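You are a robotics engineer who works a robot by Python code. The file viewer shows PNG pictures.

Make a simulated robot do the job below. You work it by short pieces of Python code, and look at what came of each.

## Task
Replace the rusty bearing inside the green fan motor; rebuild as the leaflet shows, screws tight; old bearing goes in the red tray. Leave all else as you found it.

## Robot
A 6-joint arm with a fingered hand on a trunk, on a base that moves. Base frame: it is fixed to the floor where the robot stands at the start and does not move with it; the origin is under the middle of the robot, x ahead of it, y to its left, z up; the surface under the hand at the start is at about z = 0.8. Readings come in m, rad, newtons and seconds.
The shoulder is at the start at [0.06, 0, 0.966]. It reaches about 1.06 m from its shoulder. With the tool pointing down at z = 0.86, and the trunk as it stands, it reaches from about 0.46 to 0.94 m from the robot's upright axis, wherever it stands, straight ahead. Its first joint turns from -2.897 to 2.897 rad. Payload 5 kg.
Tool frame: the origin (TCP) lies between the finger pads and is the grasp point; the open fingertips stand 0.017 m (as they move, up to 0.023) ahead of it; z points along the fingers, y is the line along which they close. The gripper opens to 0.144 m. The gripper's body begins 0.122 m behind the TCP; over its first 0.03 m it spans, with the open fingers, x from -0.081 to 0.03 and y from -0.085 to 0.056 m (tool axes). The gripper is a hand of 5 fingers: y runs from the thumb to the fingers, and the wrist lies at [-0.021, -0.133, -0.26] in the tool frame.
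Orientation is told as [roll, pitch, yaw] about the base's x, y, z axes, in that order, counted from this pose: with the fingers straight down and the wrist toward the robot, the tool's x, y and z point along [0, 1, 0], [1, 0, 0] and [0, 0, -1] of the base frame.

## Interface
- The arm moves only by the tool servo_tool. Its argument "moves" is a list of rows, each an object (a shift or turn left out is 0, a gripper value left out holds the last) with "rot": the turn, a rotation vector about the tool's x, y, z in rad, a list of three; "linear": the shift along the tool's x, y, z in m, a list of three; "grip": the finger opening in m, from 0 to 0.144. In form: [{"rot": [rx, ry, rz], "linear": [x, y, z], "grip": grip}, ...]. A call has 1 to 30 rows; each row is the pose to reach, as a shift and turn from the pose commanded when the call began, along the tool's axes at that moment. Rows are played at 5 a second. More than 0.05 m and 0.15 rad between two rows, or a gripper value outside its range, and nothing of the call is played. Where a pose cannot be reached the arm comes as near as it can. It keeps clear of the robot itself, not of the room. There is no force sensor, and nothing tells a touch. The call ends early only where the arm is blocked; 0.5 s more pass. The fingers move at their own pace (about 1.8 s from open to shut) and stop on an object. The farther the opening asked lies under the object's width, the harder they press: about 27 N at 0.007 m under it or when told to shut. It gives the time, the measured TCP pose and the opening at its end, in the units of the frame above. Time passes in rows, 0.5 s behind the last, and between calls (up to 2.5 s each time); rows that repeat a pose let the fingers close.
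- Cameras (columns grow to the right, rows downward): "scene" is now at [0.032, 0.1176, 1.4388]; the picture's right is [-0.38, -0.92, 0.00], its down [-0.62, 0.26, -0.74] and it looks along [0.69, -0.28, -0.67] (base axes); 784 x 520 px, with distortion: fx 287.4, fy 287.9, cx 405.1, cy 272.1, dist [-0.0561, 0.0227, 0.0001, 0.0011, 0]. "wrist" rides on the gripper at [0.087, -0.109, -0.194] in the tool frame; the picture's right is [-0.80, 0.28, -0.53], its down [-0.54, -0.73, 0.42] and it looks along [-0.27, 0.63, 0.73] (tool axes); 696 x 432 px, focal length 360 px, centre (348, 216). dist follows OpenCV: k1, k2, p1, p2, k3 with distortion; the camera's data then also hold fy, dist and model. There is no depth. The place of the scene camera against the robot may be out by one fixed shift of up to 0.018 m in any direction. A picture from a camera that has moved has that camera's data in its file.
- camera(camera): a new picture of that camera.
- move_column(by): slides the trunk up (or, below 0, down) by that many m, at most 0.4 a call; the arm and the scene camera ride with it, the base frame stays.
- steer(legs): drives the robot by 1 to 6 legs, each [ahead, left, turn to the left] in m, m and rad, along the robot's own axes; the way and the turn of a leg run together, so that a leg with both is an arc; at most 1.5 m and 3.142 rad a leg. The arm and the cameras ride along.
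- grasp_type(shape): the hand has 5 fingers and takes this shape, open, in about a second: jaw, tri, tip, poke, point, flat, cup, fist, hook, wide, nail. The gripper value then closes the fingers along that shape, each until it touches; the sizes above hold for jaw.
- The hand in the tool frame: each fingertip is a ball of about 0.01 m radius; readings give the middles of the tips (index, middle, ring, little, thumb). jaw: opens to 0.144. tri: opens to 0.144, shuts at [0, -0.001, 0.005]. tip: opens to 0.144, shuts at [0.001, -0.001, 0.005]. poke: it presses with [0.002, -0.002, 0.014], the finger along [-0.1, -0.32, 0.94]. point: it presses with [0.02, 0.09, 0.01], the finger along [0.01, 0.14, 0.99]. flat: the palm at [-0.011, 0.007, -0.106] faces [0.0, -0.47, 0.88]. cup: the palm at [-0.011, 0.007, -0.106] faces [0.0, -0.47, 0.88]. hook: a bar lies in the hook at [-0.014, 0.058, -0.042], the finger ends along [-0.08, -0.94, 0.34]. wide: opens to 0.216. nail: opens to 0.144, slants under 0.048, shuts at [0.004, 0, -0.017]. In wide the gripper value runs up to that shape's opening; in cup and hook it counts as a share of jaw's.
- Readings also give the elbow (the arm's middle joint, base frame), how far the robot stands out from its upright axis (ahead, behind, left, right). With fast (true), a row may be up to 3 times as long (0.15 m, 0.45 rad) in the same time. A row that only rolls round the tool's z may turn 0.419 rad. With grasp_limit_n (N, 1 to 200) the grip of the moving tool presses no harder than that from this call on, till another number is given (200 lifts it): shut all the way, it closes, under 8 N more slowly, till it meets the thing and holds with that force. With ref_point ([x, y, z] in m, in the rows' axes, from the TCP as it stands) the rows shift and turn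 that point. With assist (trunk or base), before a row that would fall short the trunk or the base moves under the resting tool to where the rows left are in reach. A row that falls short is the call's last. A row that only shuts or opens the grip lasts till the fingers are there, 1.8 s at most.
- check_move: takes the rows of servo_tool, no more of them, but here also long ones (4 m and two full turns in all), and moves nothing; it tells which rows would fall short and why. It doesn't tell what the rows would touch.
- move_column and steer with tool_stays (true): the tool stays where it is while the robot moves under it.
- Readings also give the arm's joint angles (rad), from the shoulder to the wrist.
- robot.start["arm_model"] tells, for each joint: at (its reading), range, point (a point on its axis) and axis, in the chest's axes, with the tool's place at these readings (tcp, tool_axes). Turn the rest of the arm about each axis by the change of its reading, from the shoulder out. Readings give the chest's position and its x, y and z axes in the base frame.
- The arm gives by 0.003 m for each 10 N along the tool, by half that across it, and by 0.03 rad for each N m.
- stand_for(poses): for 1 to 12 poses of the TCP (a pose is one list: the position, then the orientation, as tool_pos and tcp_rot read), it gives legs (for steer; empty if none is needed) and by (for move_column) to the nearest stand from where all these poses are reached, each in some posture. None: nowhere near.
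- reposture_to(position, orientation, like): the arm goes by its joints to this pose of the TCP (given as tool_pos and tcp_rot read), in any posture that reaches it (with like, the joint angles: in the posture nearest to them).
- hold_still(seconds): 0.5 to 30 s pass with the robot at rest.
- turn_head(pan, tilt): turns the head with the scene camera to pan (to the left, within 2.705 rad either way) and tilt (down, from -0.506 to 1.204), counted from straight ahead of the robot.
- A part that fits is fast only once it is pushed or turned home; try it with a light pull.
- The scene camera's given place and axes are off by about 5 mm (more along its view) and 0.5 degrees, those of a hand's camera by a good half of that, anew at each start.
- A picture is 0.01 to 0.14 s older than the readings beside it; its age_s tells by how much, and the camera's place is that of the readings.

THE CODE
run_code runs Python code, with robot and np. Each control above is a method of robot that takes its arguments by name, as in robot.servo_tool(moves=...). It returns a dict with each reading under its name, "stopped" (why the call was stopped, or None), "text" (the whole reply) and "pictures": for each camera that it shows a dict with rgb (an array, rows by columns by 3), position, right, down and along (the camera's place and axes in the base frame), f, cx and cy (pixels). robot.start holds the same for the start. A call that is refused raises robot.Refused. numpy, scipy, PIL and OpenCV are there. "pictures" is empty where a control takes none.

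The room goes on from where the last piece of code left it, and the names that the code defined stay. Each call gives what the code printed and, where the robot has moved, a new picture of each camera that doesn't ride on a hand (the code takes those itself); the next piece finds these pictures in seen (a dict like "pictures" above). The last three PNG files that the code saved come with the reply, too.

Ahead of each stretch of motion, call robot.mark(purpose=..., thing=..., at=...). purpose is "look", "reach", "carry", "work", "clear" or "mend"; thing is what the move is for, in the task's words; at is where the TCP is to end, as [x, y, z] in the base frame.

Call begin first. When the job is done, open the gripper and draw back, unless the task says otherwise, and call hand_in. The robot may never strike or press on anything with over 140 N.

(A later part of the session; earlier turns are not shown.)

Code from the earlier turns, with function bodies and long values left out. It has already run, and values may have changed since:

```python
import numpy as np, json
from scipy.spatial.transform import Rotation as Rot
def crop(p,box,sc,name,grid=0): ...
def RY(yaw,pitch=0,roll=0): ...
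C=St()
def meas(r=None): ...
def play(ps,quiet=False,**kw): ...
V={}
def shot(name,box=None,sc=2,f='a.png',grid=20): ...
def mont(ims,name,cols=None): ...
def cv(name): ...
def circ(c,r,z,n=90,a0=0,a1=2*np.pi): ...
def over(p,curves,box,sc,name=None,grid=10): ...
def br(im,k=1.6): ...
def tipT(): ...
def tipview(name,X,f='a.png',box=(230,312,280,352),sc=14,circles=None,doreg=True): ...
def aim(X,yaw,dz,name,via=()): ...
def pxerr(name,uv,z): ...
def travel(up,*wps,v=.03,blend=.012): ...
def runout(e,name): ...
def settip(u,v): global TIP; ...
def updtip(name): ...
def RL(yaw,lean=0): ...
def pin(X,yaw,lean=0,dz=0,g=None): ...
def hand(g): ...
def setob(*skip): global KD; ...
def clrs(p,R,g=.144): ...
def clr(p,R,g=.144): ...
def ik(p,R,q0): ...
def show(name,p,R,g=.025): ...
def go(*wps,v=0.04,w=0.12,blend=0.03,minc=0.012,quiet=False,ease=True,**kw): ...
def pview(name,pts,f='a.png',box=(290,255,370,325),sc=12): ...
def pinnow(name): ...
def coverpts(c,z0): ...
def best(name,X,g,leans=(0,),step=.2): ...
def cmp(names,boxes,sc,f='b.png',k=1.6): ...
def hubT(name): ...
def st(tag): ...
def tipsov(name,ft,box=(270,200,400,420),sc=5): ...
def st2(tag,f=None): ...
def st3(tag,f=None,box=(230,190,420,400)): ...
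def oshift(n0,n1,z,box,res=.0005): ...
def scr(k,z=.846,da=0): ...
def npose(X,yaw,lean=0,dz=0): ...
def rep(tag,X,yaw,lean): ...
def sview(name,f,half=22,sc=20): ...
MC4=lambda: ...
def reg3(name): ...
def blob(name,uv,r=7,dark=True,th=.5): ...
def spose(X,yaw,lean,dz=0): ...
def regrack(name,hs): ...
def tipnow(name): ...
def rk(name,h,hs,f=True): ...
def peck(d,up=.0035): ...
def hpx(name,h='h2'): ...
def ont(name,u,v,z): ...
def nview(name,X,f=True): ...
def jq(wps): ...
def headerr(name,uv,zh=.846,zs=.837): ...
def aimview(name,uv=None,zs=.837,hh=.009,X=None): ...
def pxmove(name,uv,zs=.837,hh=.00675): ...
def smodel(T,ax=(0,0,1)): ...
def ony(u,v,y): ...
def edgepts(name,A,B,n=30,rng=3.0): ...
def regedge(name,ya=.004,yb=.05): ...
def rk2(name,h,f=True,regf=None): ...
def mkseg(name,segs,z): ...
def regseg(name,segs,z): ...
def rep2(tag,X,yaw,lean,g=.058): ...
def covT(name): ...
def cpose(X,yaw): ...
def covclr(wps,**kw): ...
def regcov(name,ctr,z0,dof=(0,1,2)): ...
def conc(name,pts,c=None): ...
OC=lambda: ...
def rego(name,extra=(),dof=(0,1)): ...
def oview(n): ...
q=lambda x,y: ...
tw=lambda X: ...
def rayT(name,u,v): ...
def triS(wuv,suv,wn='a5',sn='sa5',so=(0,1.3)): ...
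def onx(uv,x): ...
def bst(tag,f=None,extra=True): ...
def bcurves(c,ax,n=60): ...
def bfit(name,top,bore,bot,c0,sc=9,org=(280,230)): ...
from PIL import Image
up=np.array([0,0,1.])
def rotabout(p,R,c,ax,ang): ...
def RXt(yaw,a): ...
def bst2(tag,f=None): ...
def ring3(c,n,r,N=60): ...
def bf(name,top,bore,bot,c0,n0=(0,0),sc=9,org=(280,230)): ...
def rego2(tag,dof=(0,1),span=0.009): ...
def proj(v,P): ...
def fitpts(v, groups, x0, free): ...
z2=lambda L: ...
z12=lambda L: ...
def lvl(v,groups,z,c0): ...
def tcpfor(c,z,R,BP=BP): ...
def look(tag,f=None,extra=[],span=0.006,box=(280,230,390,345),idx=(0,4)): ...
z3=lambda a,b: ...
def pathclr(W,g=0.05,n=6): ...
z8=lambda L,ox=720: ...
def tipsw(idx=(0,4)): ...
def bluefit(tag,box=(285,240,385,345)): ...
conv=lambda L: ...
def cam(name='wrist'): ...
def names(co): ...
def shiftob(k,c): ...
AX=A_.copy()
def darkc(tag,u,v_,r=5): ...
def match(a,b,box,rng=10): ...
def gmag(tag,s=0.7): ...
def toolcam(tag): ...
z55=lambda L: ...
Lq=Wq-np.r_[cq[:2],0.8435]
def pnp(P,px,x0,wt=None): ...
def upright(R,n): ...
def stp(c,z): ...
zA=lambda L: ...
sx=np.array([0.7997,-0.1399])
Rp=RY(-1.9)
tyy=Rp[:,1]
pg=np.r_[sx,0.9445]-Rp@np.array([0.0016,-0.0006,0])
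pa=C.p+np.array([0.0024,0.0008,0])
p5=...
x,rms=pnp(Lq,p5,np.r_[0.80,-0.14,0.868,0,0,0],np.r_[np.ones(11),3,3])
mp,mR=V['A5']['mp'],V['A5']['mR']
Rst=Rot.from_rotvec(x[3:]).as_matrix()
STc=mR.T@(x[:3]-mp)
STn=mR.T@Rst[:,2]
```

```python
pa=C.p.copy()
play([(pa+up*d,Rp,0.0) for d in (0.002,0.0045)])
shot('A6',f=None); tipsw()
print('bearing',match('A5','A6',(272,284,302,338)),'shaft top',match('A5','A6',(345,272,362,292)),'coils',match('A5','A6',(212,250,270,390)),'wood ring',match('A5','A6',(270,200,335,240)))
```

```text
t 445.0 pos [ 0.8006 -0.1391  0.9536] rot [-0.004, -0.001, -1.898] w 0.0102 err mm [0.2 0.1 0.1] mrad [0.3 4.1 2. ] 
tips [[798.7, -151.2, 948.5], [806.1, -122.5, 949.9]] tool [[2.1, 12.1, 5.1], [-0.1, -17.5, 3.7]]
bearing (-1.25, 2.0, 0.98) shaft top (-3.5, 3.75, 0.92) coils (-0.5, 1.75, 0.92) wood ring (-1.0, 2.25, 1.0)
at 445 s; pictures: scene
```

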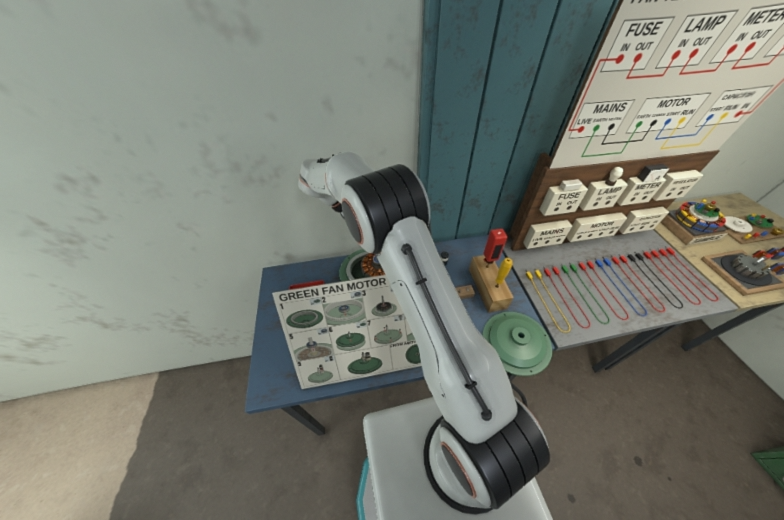

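```python
pa=C.p-up*0.009
play([(C.p,Rp,0.02),(pa+up*0.004,Rp,0.02),(pa,Rp,0.02)]+[(pa,Rp,0.0)]*4+[(pa+up*d,Rp,0.0) for d in (0.002,0.005,0.008)],grasp_limit_n=22)
shot('A7',f=None); tipsw()
print('bearing',match('A5','A7',(272,284,302,338)),'shaft top',match('A5','A7',(345,272,362,292)),'coils',match('A5','A7',(212,250,270,390)),'wood ring',match('A5','A7',(270,200,335,240)))
br(crop(V['A7'],(195,230,375,415),5.5,None,10),1.5).save('A7f.png')
```

```text
t 449.5 pos [ 0.7995 -0.1397  0.9491] rot [-0.004, -0.001, -1.898] w 0.0076 err mm [-0.9 -0.5 -3.4] mrad [0.3 4.1 2. ] 
tips [[798.0, -152.3, 942.8], [802.6, -125.1, 945.5]] tool [[2.6, 12.4, 6.3], [-1.7, -14.8, 3.6]]
bearing (1.5, -0.5, 0.96) shaft top (4.25, -4.75, 0.93) coils (-5.75, 8.5, 0.41) wood ring (0.0, 1.0, 1.0)
at 449 s; pictures: scene, A7f.png
```

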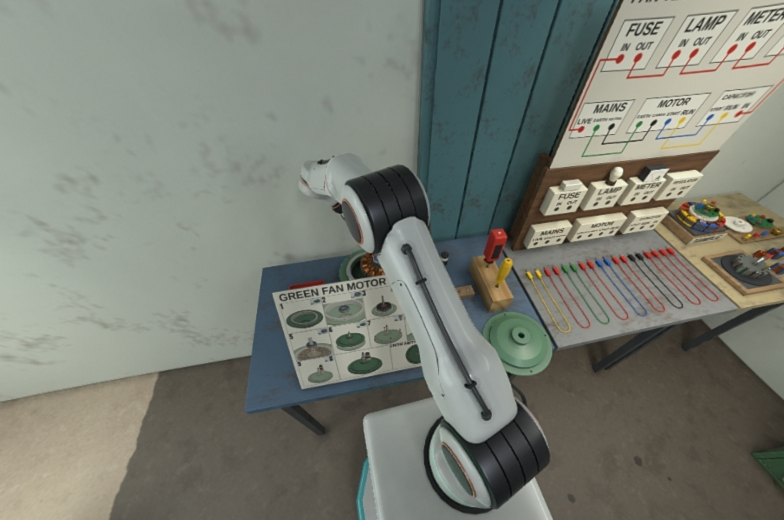

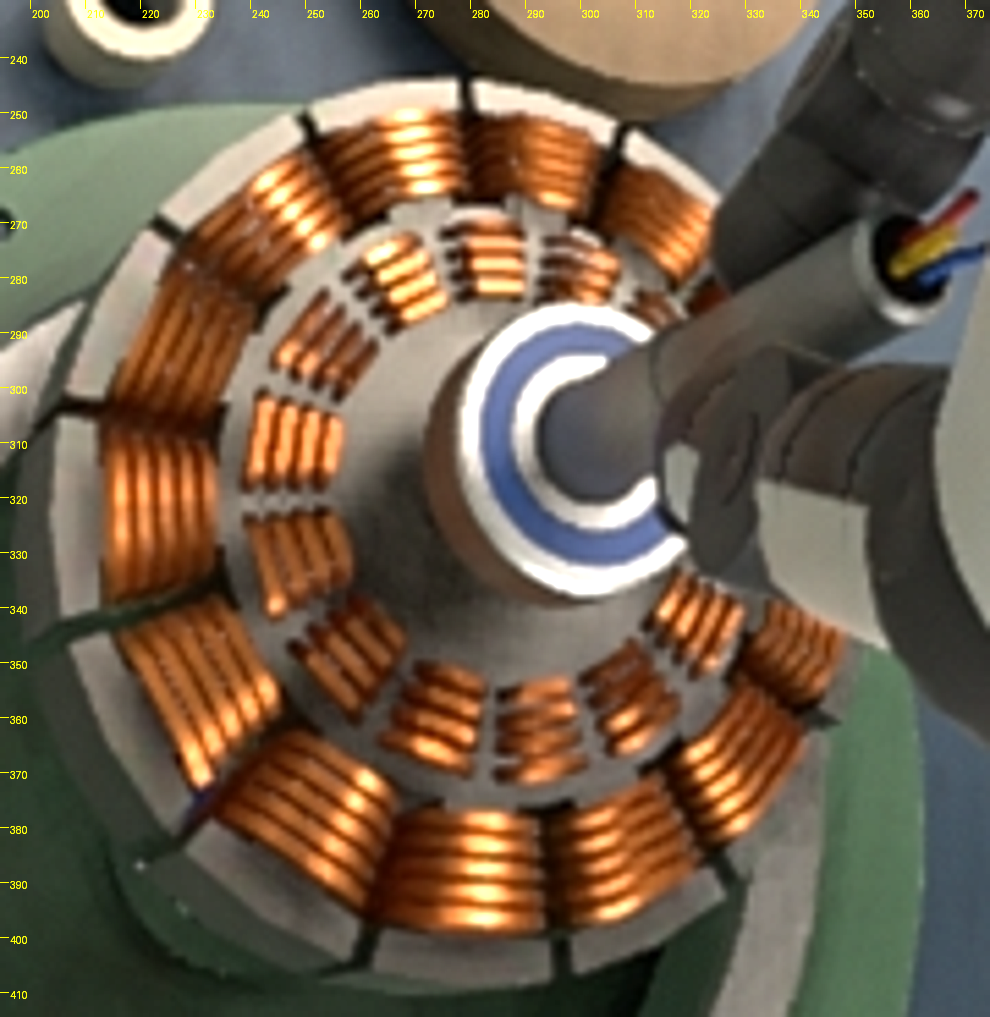

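```python
p7=z55([(303,113),(465,80),(624,125),(158,220),(60,405),(68,630),(183,835),(366,952),(562,975),(735,892),(835,720),(584,444),(903,268)])
vA=cv('A7'); x,rms=pnp(Lq,p7,np.r_[0.80,-0.14,0.87,0,0,0.1],np.r_[np.ones(11),3,3]); print(x,rms)
mp,mR=V['A7']['mp'],V['A7']['mR']; Rst=Rot.from_rotvec(x[3:]).as_matrix()
STc=mR.T@(x[:3]-mp); STn=mR.T@Rst[:,2]; print('centre in tool',STc*1000,'axis in tool',STn,'axis world',Rst[:,2])
br(over(vA,[ring3(x[:3],Rst[:,2],0.0644,120),ring3(x[:3]+Rst@Lq[12],Rst[:,2],0.0064,20),ring3(x[:3]+Rst[:,2]*0.0245,Rst[:,2],0.02,40)],(195,230,375,415),5.5,None,10),1.5).save('A7i.png')
```

```text
[ 0.8009 -0.1382  0.8699  0.0292 -0.0279  0.1197] 0.790263314471355
centre in tool [ 1.1466 -1.9196 79.1875] axis in tool [-0.0188  0.0386 -0.9991] axis world [-0.0261 -0.0308  0.9992]
at 449 s; pictures: A7i.png
```

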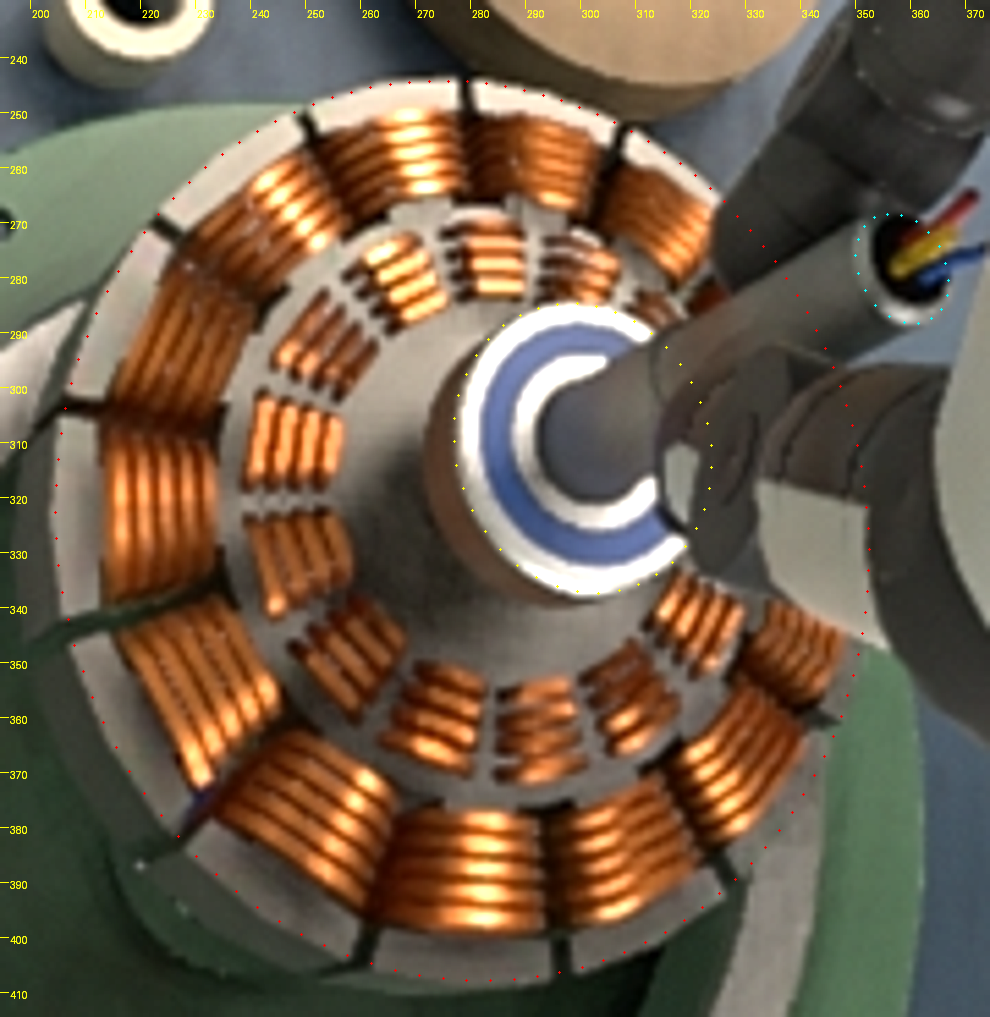

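```python
robot.mark(purpose='carry',thing='stator',at=[float(AX[0]),float(AX[1]),0.923])
pa=C.p.copy(); mp,mR=meas()
Rs2=Rot.from_rotvec(np.cross(np.array([-0.008,-0.02,1.]),up)).as_matrix()@Rp
tgt=pa+np.r_[AX+[-0.0004,0]-x[:2],0.004]
L=[(pa+up*0.004,Rp,0.0)]
for s in (0.08,0.25,0.5,0.75,0.92,1.0):
    L.append((pa+up*0.004+(tgt-pa-up*0.004)*s,Rot.from_rotvec(Rot.from_matrix(Rs2@Rp.T).as_rotvec()*s).as_matrix()@Rp,0.0))
play(L)
D=look('A8'); tipsw()
print('bearing',match('A7','A8',(272,284,302,338)),'shaft top',match('A7','A8',(349,268,366,288)),'coils',match('A7','A8',(212,250,270,390)))
br(crop(V['A8'],(175,225,375,432),5,None,10),1.5).save('A8f.png')
```

```text
t 451.2 pos [ 0.8075 -0.1035  0.957 ] rot [-0.005, -0.021, -1.9] w 0.0079 err mm [-0.6  0.2  0.5] mrad [ 1.7  3.5 -0.1] 
A8 w 0.0079 D [0.3 0.4 0. ] score -27.8 ft [[3.9, 12.6, 6.4], [0.3, -14.5, 3.4]] tips in motor [[-2.2, -14.4, 950.8], [3.2, 12.4, 953.3]]
tips [[807.0, -116.8, 950.8], [812.4, -89.9, 953.3]] tool [[3.9, 12.6, 6.4], [0.3, -14.5, 3.4]]
bearing (-1.25, -0.75, 0.98) shaft top (-2.0, -0.25, 0.96) coils (-0.75, -1.25, 0.75)
at 451 s; pictures: scene, A8f.png
```

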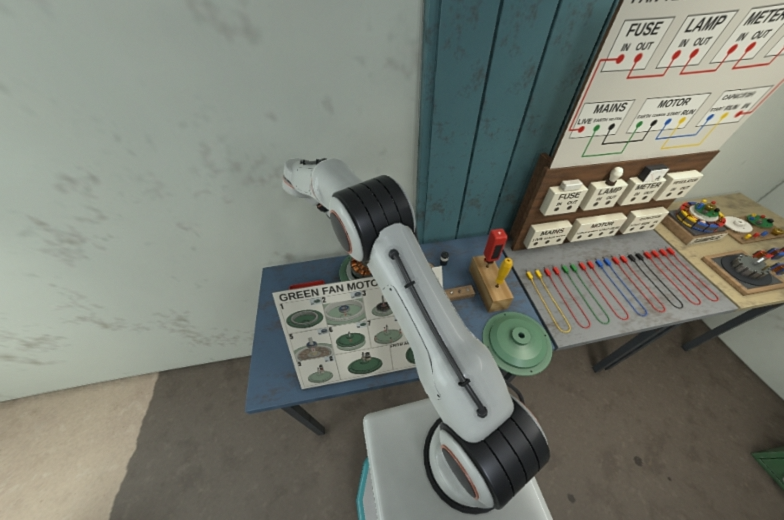

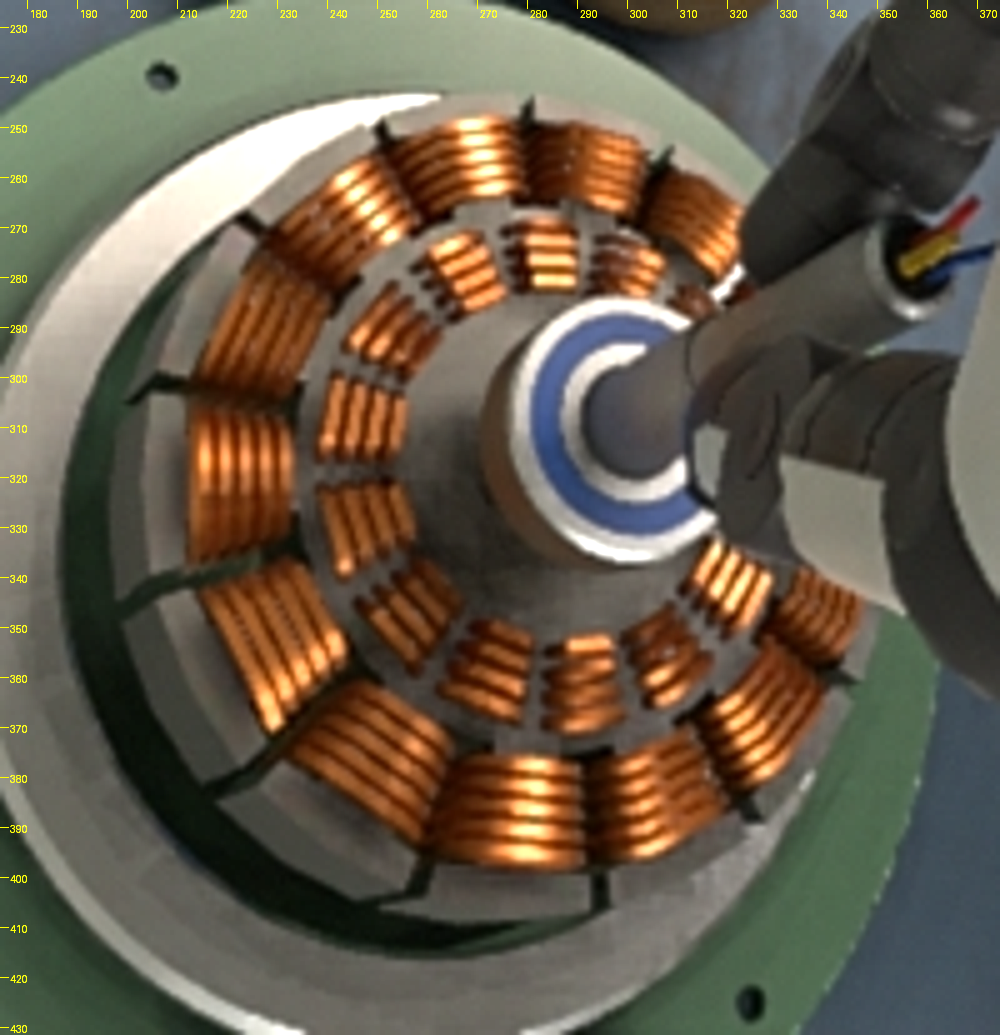

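```python
z5_=lambda L: np.array(L,float)/5+np.array([175,225])-0.5
p8=z5_([(378,121),(529,98),(670,147),(237,213),(155,378),(148,580),(250,775),(418,892),(599,910),(757,822),(853,683),(626,417),(914,270)])
vA=cv('A8'); x,rms=pnp(Lq,p8,np.r_[AX,0.878,0,0,0.1],np.r_[np.ones(11),3,3]); print(x,rms)
mp,mR=V['A8']['mp'],V['A8']['mR']; Rst=Rot.from_rotvec(x[3:]).as_matrix()
STc=mR.T@(x[:3]-mp); STn=mR.T@Rst[:,2]; print('centre in tool',STc*1000,'axis in tool',STn,'axis world',Rst[:,2])
A_=AX+D[:2]; print('top rel',(x[:2]-A_)*1000,'bottom rel',(x[:2]-Rst[:2,2]*0.023-A_)*1000,'stub',(x[:2]-Rst[:2,2]*0.04-A_)*1000)
br(over(vA,[ring3(x[:3],Rst[:,2],0.0644,120),ring3(x[:3]-Rst[:,2]*0.022,Rst[:,2],0.0644,120),circ(A_,0.0668,0.8445,120)],(175,225,375,432),5,None,10),1.5).save('A8i.png')
```

```text
[ 0.8086 -0.1047  0.8778 -0.0008 -0.017   0.1016] 1.0816043559604724
centre in tool [ 1.8533 -0.8922 79.1819] axis in tool [-0.0211  0.0266 -0.9994] axis world [-0.0171 -0.0001  0.9999]
top rel [-0.5939 -2.3366] bottom rel [-0.2016 -2.3345] stub [ 0.0883 -2.3329]
at 451 s; pictures: A8i.png
```

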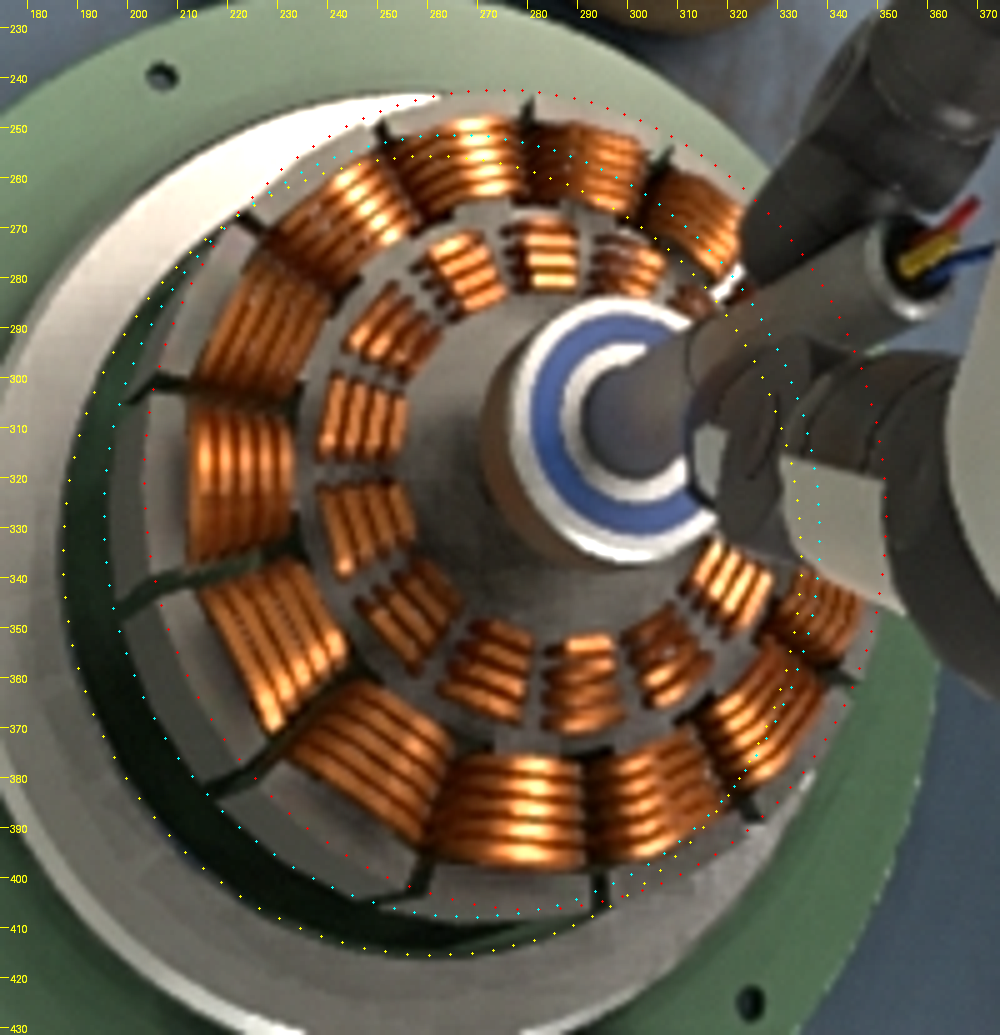

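```python
AX=A_.copy()
pa=C.p+np.array([0.0002,0.0021,0])
play([(pa-up*d,Rs2,0.0) for d in (0.002,0.006,0.011,0.016)])
D=look('A9'); tipsw()
print('bearing',match('A8','A9',(272,284,302,338)),'shaft top',match('A8','A9',(347,268,364,288)),'coils',match('A8','A9',(212,250,270,390)))
mp,mR=meas(); sc_=mp+mR@STc; A_=AX+D[:2]; print('stator centre',sc_,'rel',(sc_[:2]-A_)*1000)
br(crop(V['A9'],(175,225,375,432),5,None,10),1.5).save('A9f.png')
```

```text
t 452.3 pos [ 0.8081 -0.1014  0.9416] rot [-0.005, -0.019, -1.9] w 0.0078 err mm [-0.2  0.2  1.1] mrad [ 3.6  2.9 -0.1] 
A9 w 0.0078 D [ 1.3 -0.1  0. ] score -28.9 ft [[5.4, 13.2, 6.0], [1.3, -14.9, 4.3]] tips in motor [[-1.7, -13.3, 935.8], [3.6, 14.7, 937.0]]
tips [[808.9, -115.7, 935.8], [814.1, -87.8, 937.0]] tool [[5.4, 13.2, 6.0], [1.3, -14.9, 4.3]]
bearing (-1.5, -0.75, 0.99) shaft top (0.0, 0.25, 0.98) coils (-2.0, -1.5, 0.94)
stator centre [ 0.8093 -0.1025  0.8624] rel [-1.2601  0.0194]
at 452 s; pictures: scene, A9f.png
```

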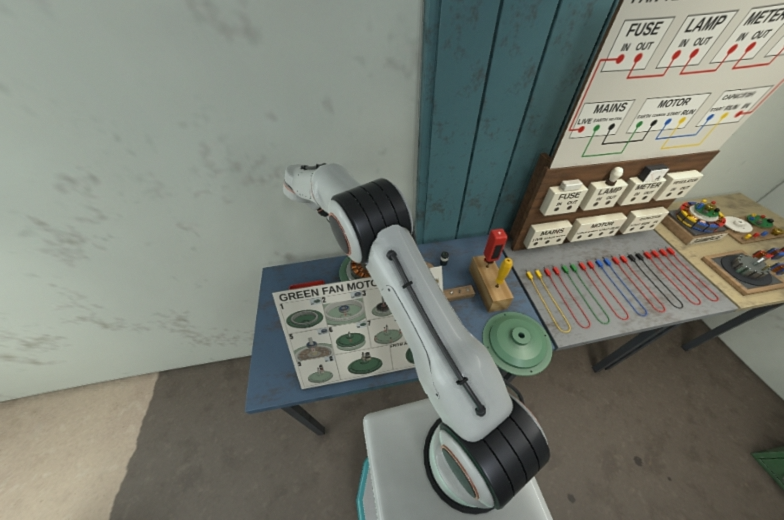

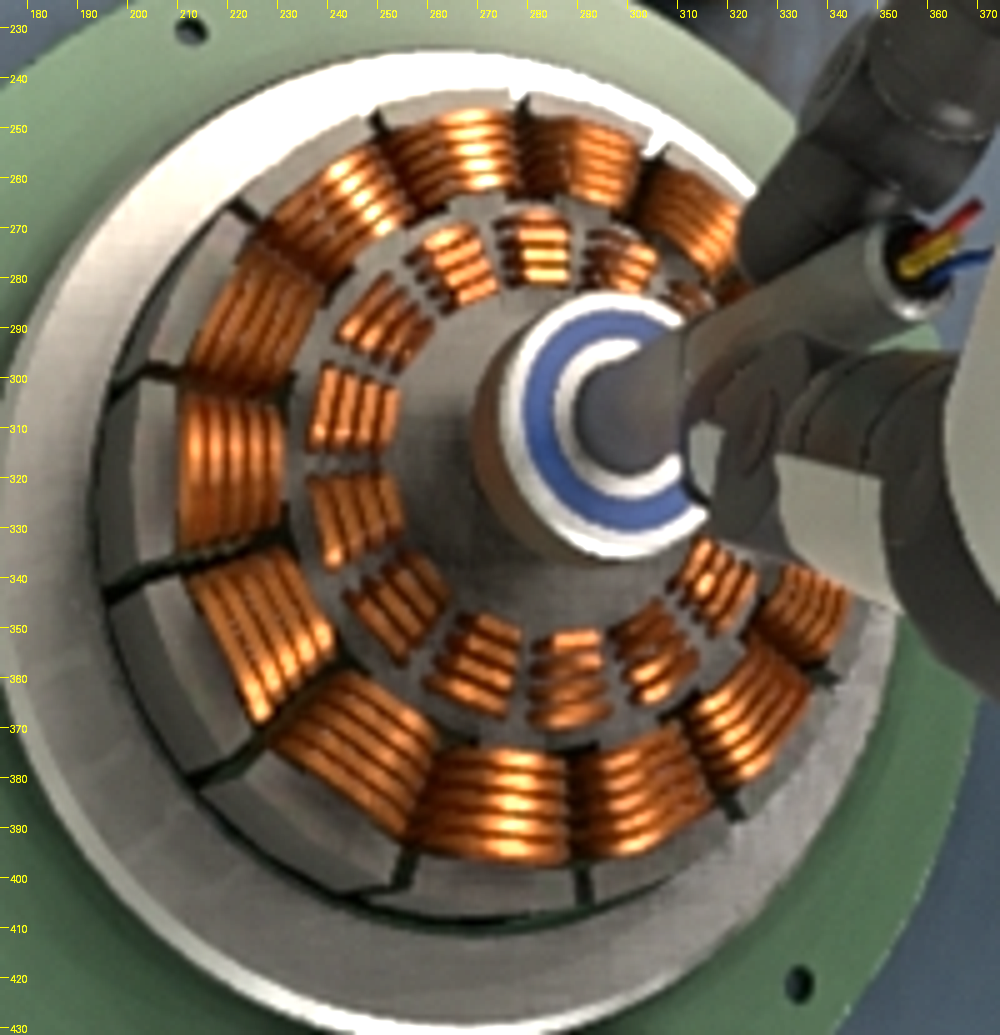

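```python
pa=C.p.copy()
play([(pa-up*d,Rs2,0.0) for d in (0.003,0.007,0.011,0.015,0.018,0.021)])
D=look('B0'); tipsw()
print('bearing',match('A9','B0',(272,284,302,338)),'shaft top',match('A9','B0',(347,268,364,288)),'coils',match('A9','B0',(212,250,270,390)))
mp,mR=meas(); sc_=mp+mR@STc; A_=AX+D[:2]; print('stator centre',sc_,'rel',(sc_[:2]-A_)*1000)
mont([br(crop(V[k],(175,225,375,432),5,None,10),1.5) for k in ('q2','B0')],'B0g.png',2); Image.open('B0g.png').save('B0f.png')
```

```text
t 453.7 pos [ 0.8072 -0.1016  0.9217] rot [-0.005, -0.019, -1.9] w 0.0075 err mm [-1.1 -0.   2.2] mrad [ 3.6  2.9 -0.1] 
B0 w 0.0075 D [ 0.9 -0.4  0. ] score -35.0 ft [[5.6, 12.7, 6.1], [2.5, -15.4, 3.6]] tips in motor [[-1.7, -12.8, 915.8], [4.4, 14.8, 917.8]]
tips [[808.3, -115.5, 915.8], [814.5, -87.9, 917.8]] tool [[5.6, 12.7, 6.1], [2.5, -15.4, 3.6]]
bearing (0.0, -0.25, 0.99) shaft top (-2.5, -1.5, 0.94) coils (0.5, -0.25, 0.89)
stator centre [ 0.8084 -0.1027  0.8425] rel [-1.6949  0.0891]
at 454 s; pictures: scene, B0g.png, B0f.png
```

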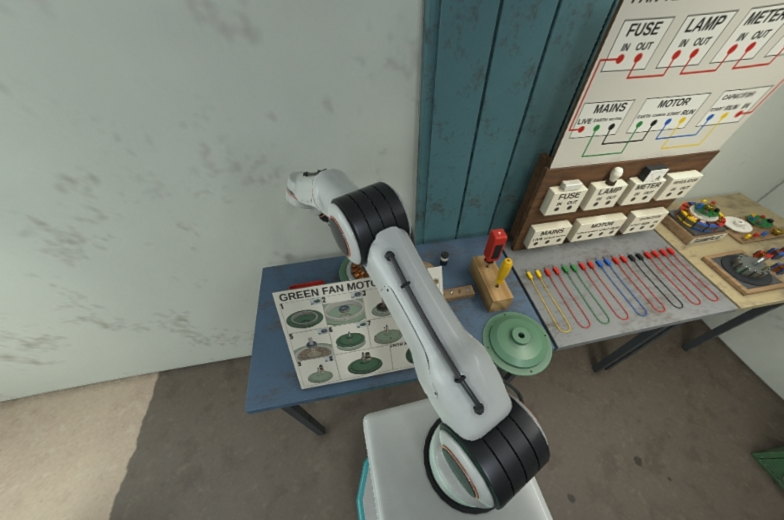

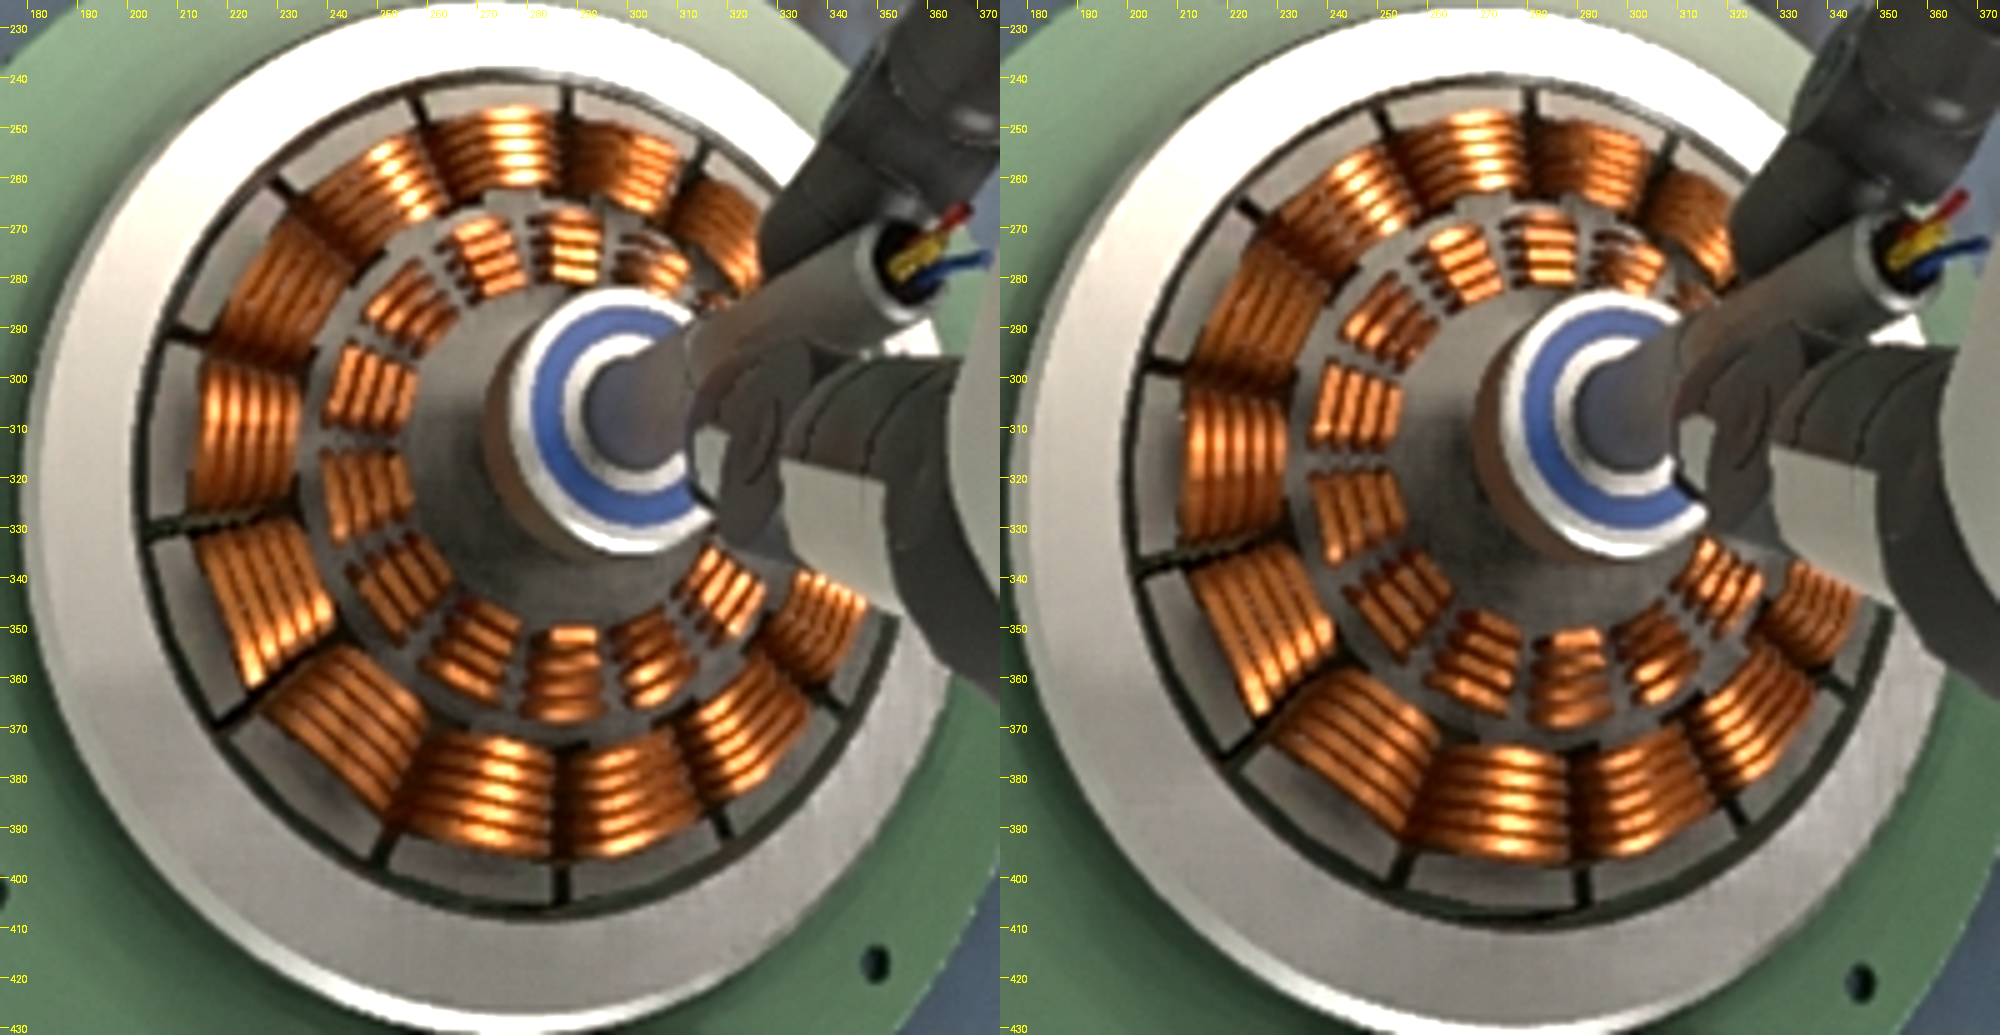

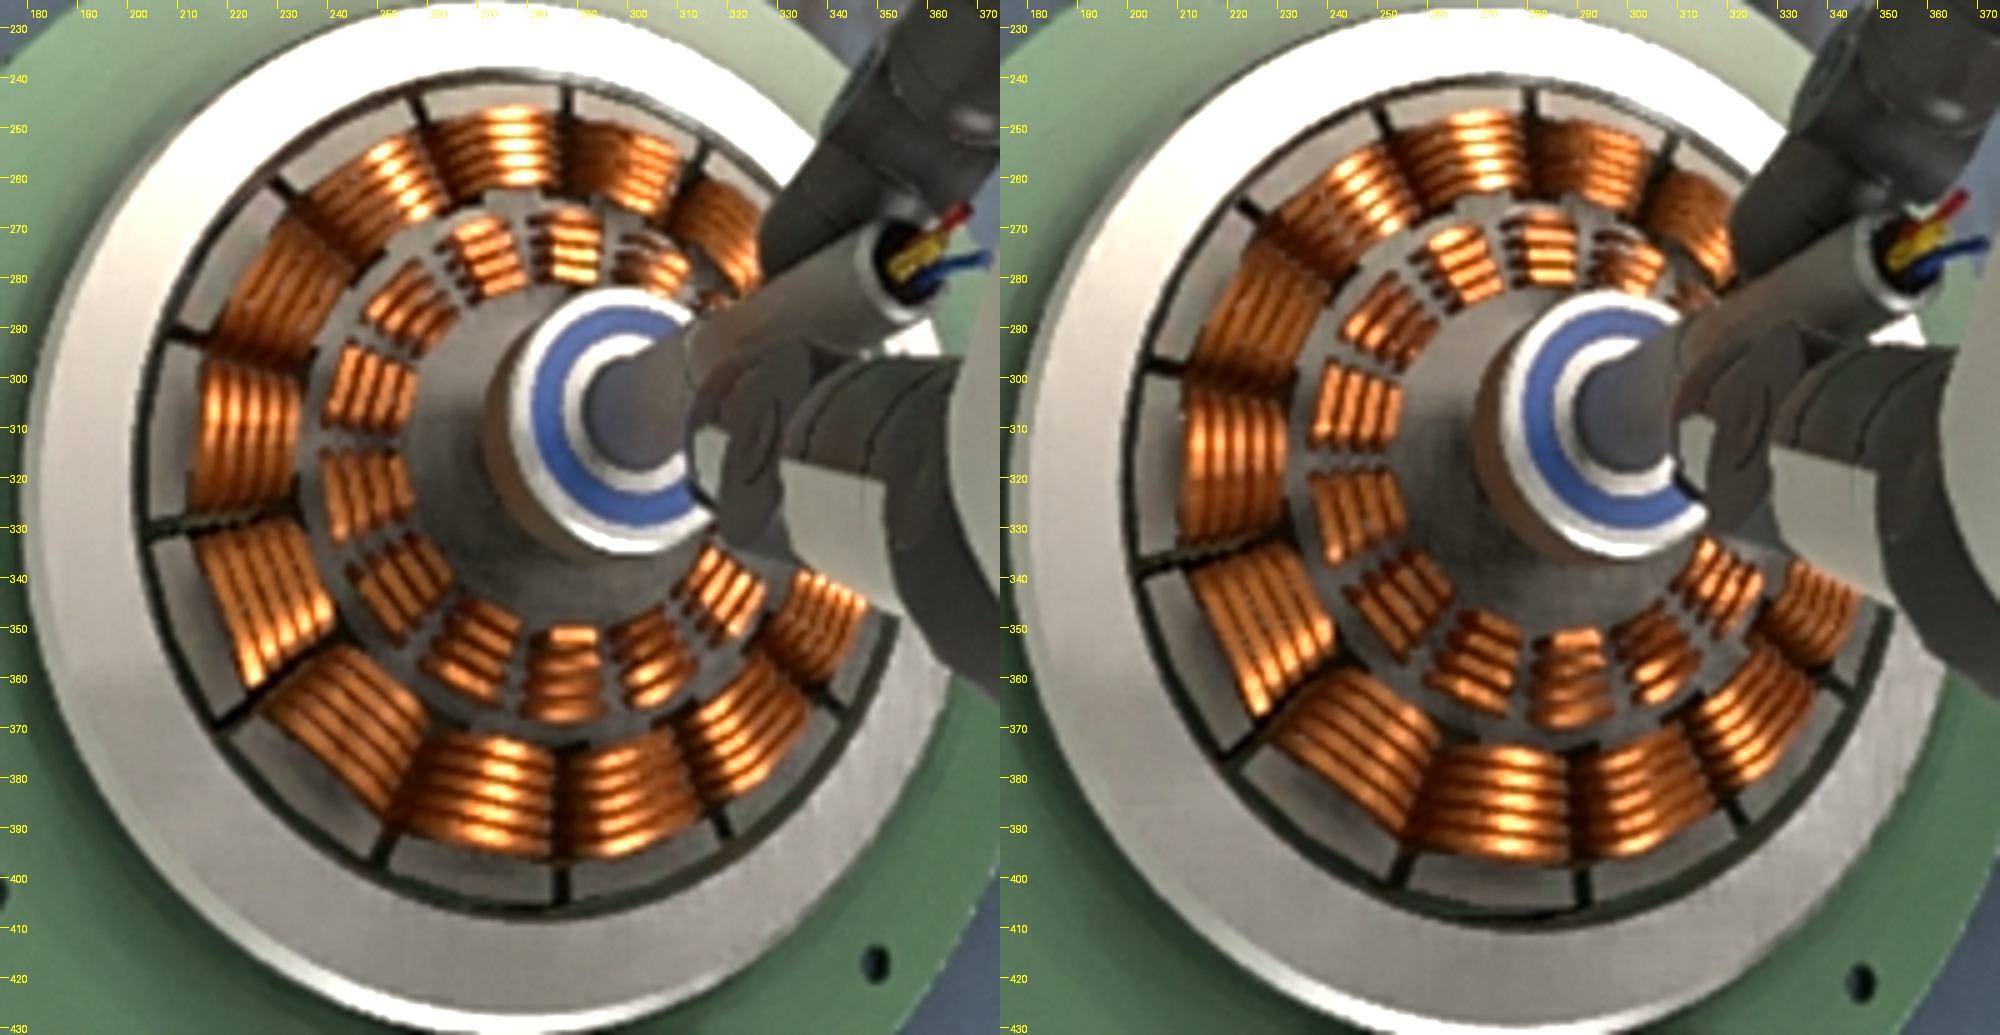

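```python
robot.mark(purpose='work',thing='stator, press home',at=[float(AX[0]),float(AX[1]),0.921])
pa=C.p+np.array([0.001,-0.0003,0])
play([(pa-up*0.003,Rs2,0.0),(pa-up*0.005,Rs2,0.0),(pa-up*0.001,Rs2,0.0)])
robot.mark(purpose='clear',thing='stator',at=[float(AX[0]),float(AX[1]),0.99])
play([(pa+up*0.001,Rs2,0.032),(pa+up*0.002,Rs2,0.032)])
D=look('B1'); A_=AX+D[:2]; print(A_)
for k in ('q1',): print(k,'ring',match(k,'B1',(175,300,205,370)),'ring top',match(k,'B1',(240,222,300,243)),'bearing',match(k,'B1',(272,280,302,335)),'shaft top',match(k,'B1',(345,268,362,288)))
mont([br(crop(V[k],(175,225,375,432),5,None,10),1.5) for k in ('q1','B1')],'B1g.png',2); Image.open('B1g.png').save('B1f.png')
```

```text
t 454.6 pos [ 0.8096 -0.1021  0.9209] rot [-0.005, -0.019, -1.9] w 0.0075 err mm [ 0.3 -0.2  2.4] mrad [ 3.6  2.9 -0.1] 
t 455.4 pos [ 0.8094 -0.1033  0.9229] rot [-0.003, -0.019, -1.9] w 0.013 err mm [ 0.1 -1.4  1.4] mrad [ 3.   1.  -0.1] 
B1 w 0.013 D [ 0.8 -0.9  0. ] score -35.4 ft [[6.5, 16.8, 6.8], [2.8, -17.5, 4.8]] tips in motor [[-0.0, -18.1, 916.4], [7.6, 15.6, 917.8]]
[ 0.8101 -0.1033]
q1 ring (-0.5, 0.5, 0.99) ring top (-1.0, 0.75, 0.99) bearing (-0.75, 0.0, 0.96) shaft top (0.25, -2.0, 0.94)
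at 455 s; pictures: scene, B1g.png, B1f.png
```

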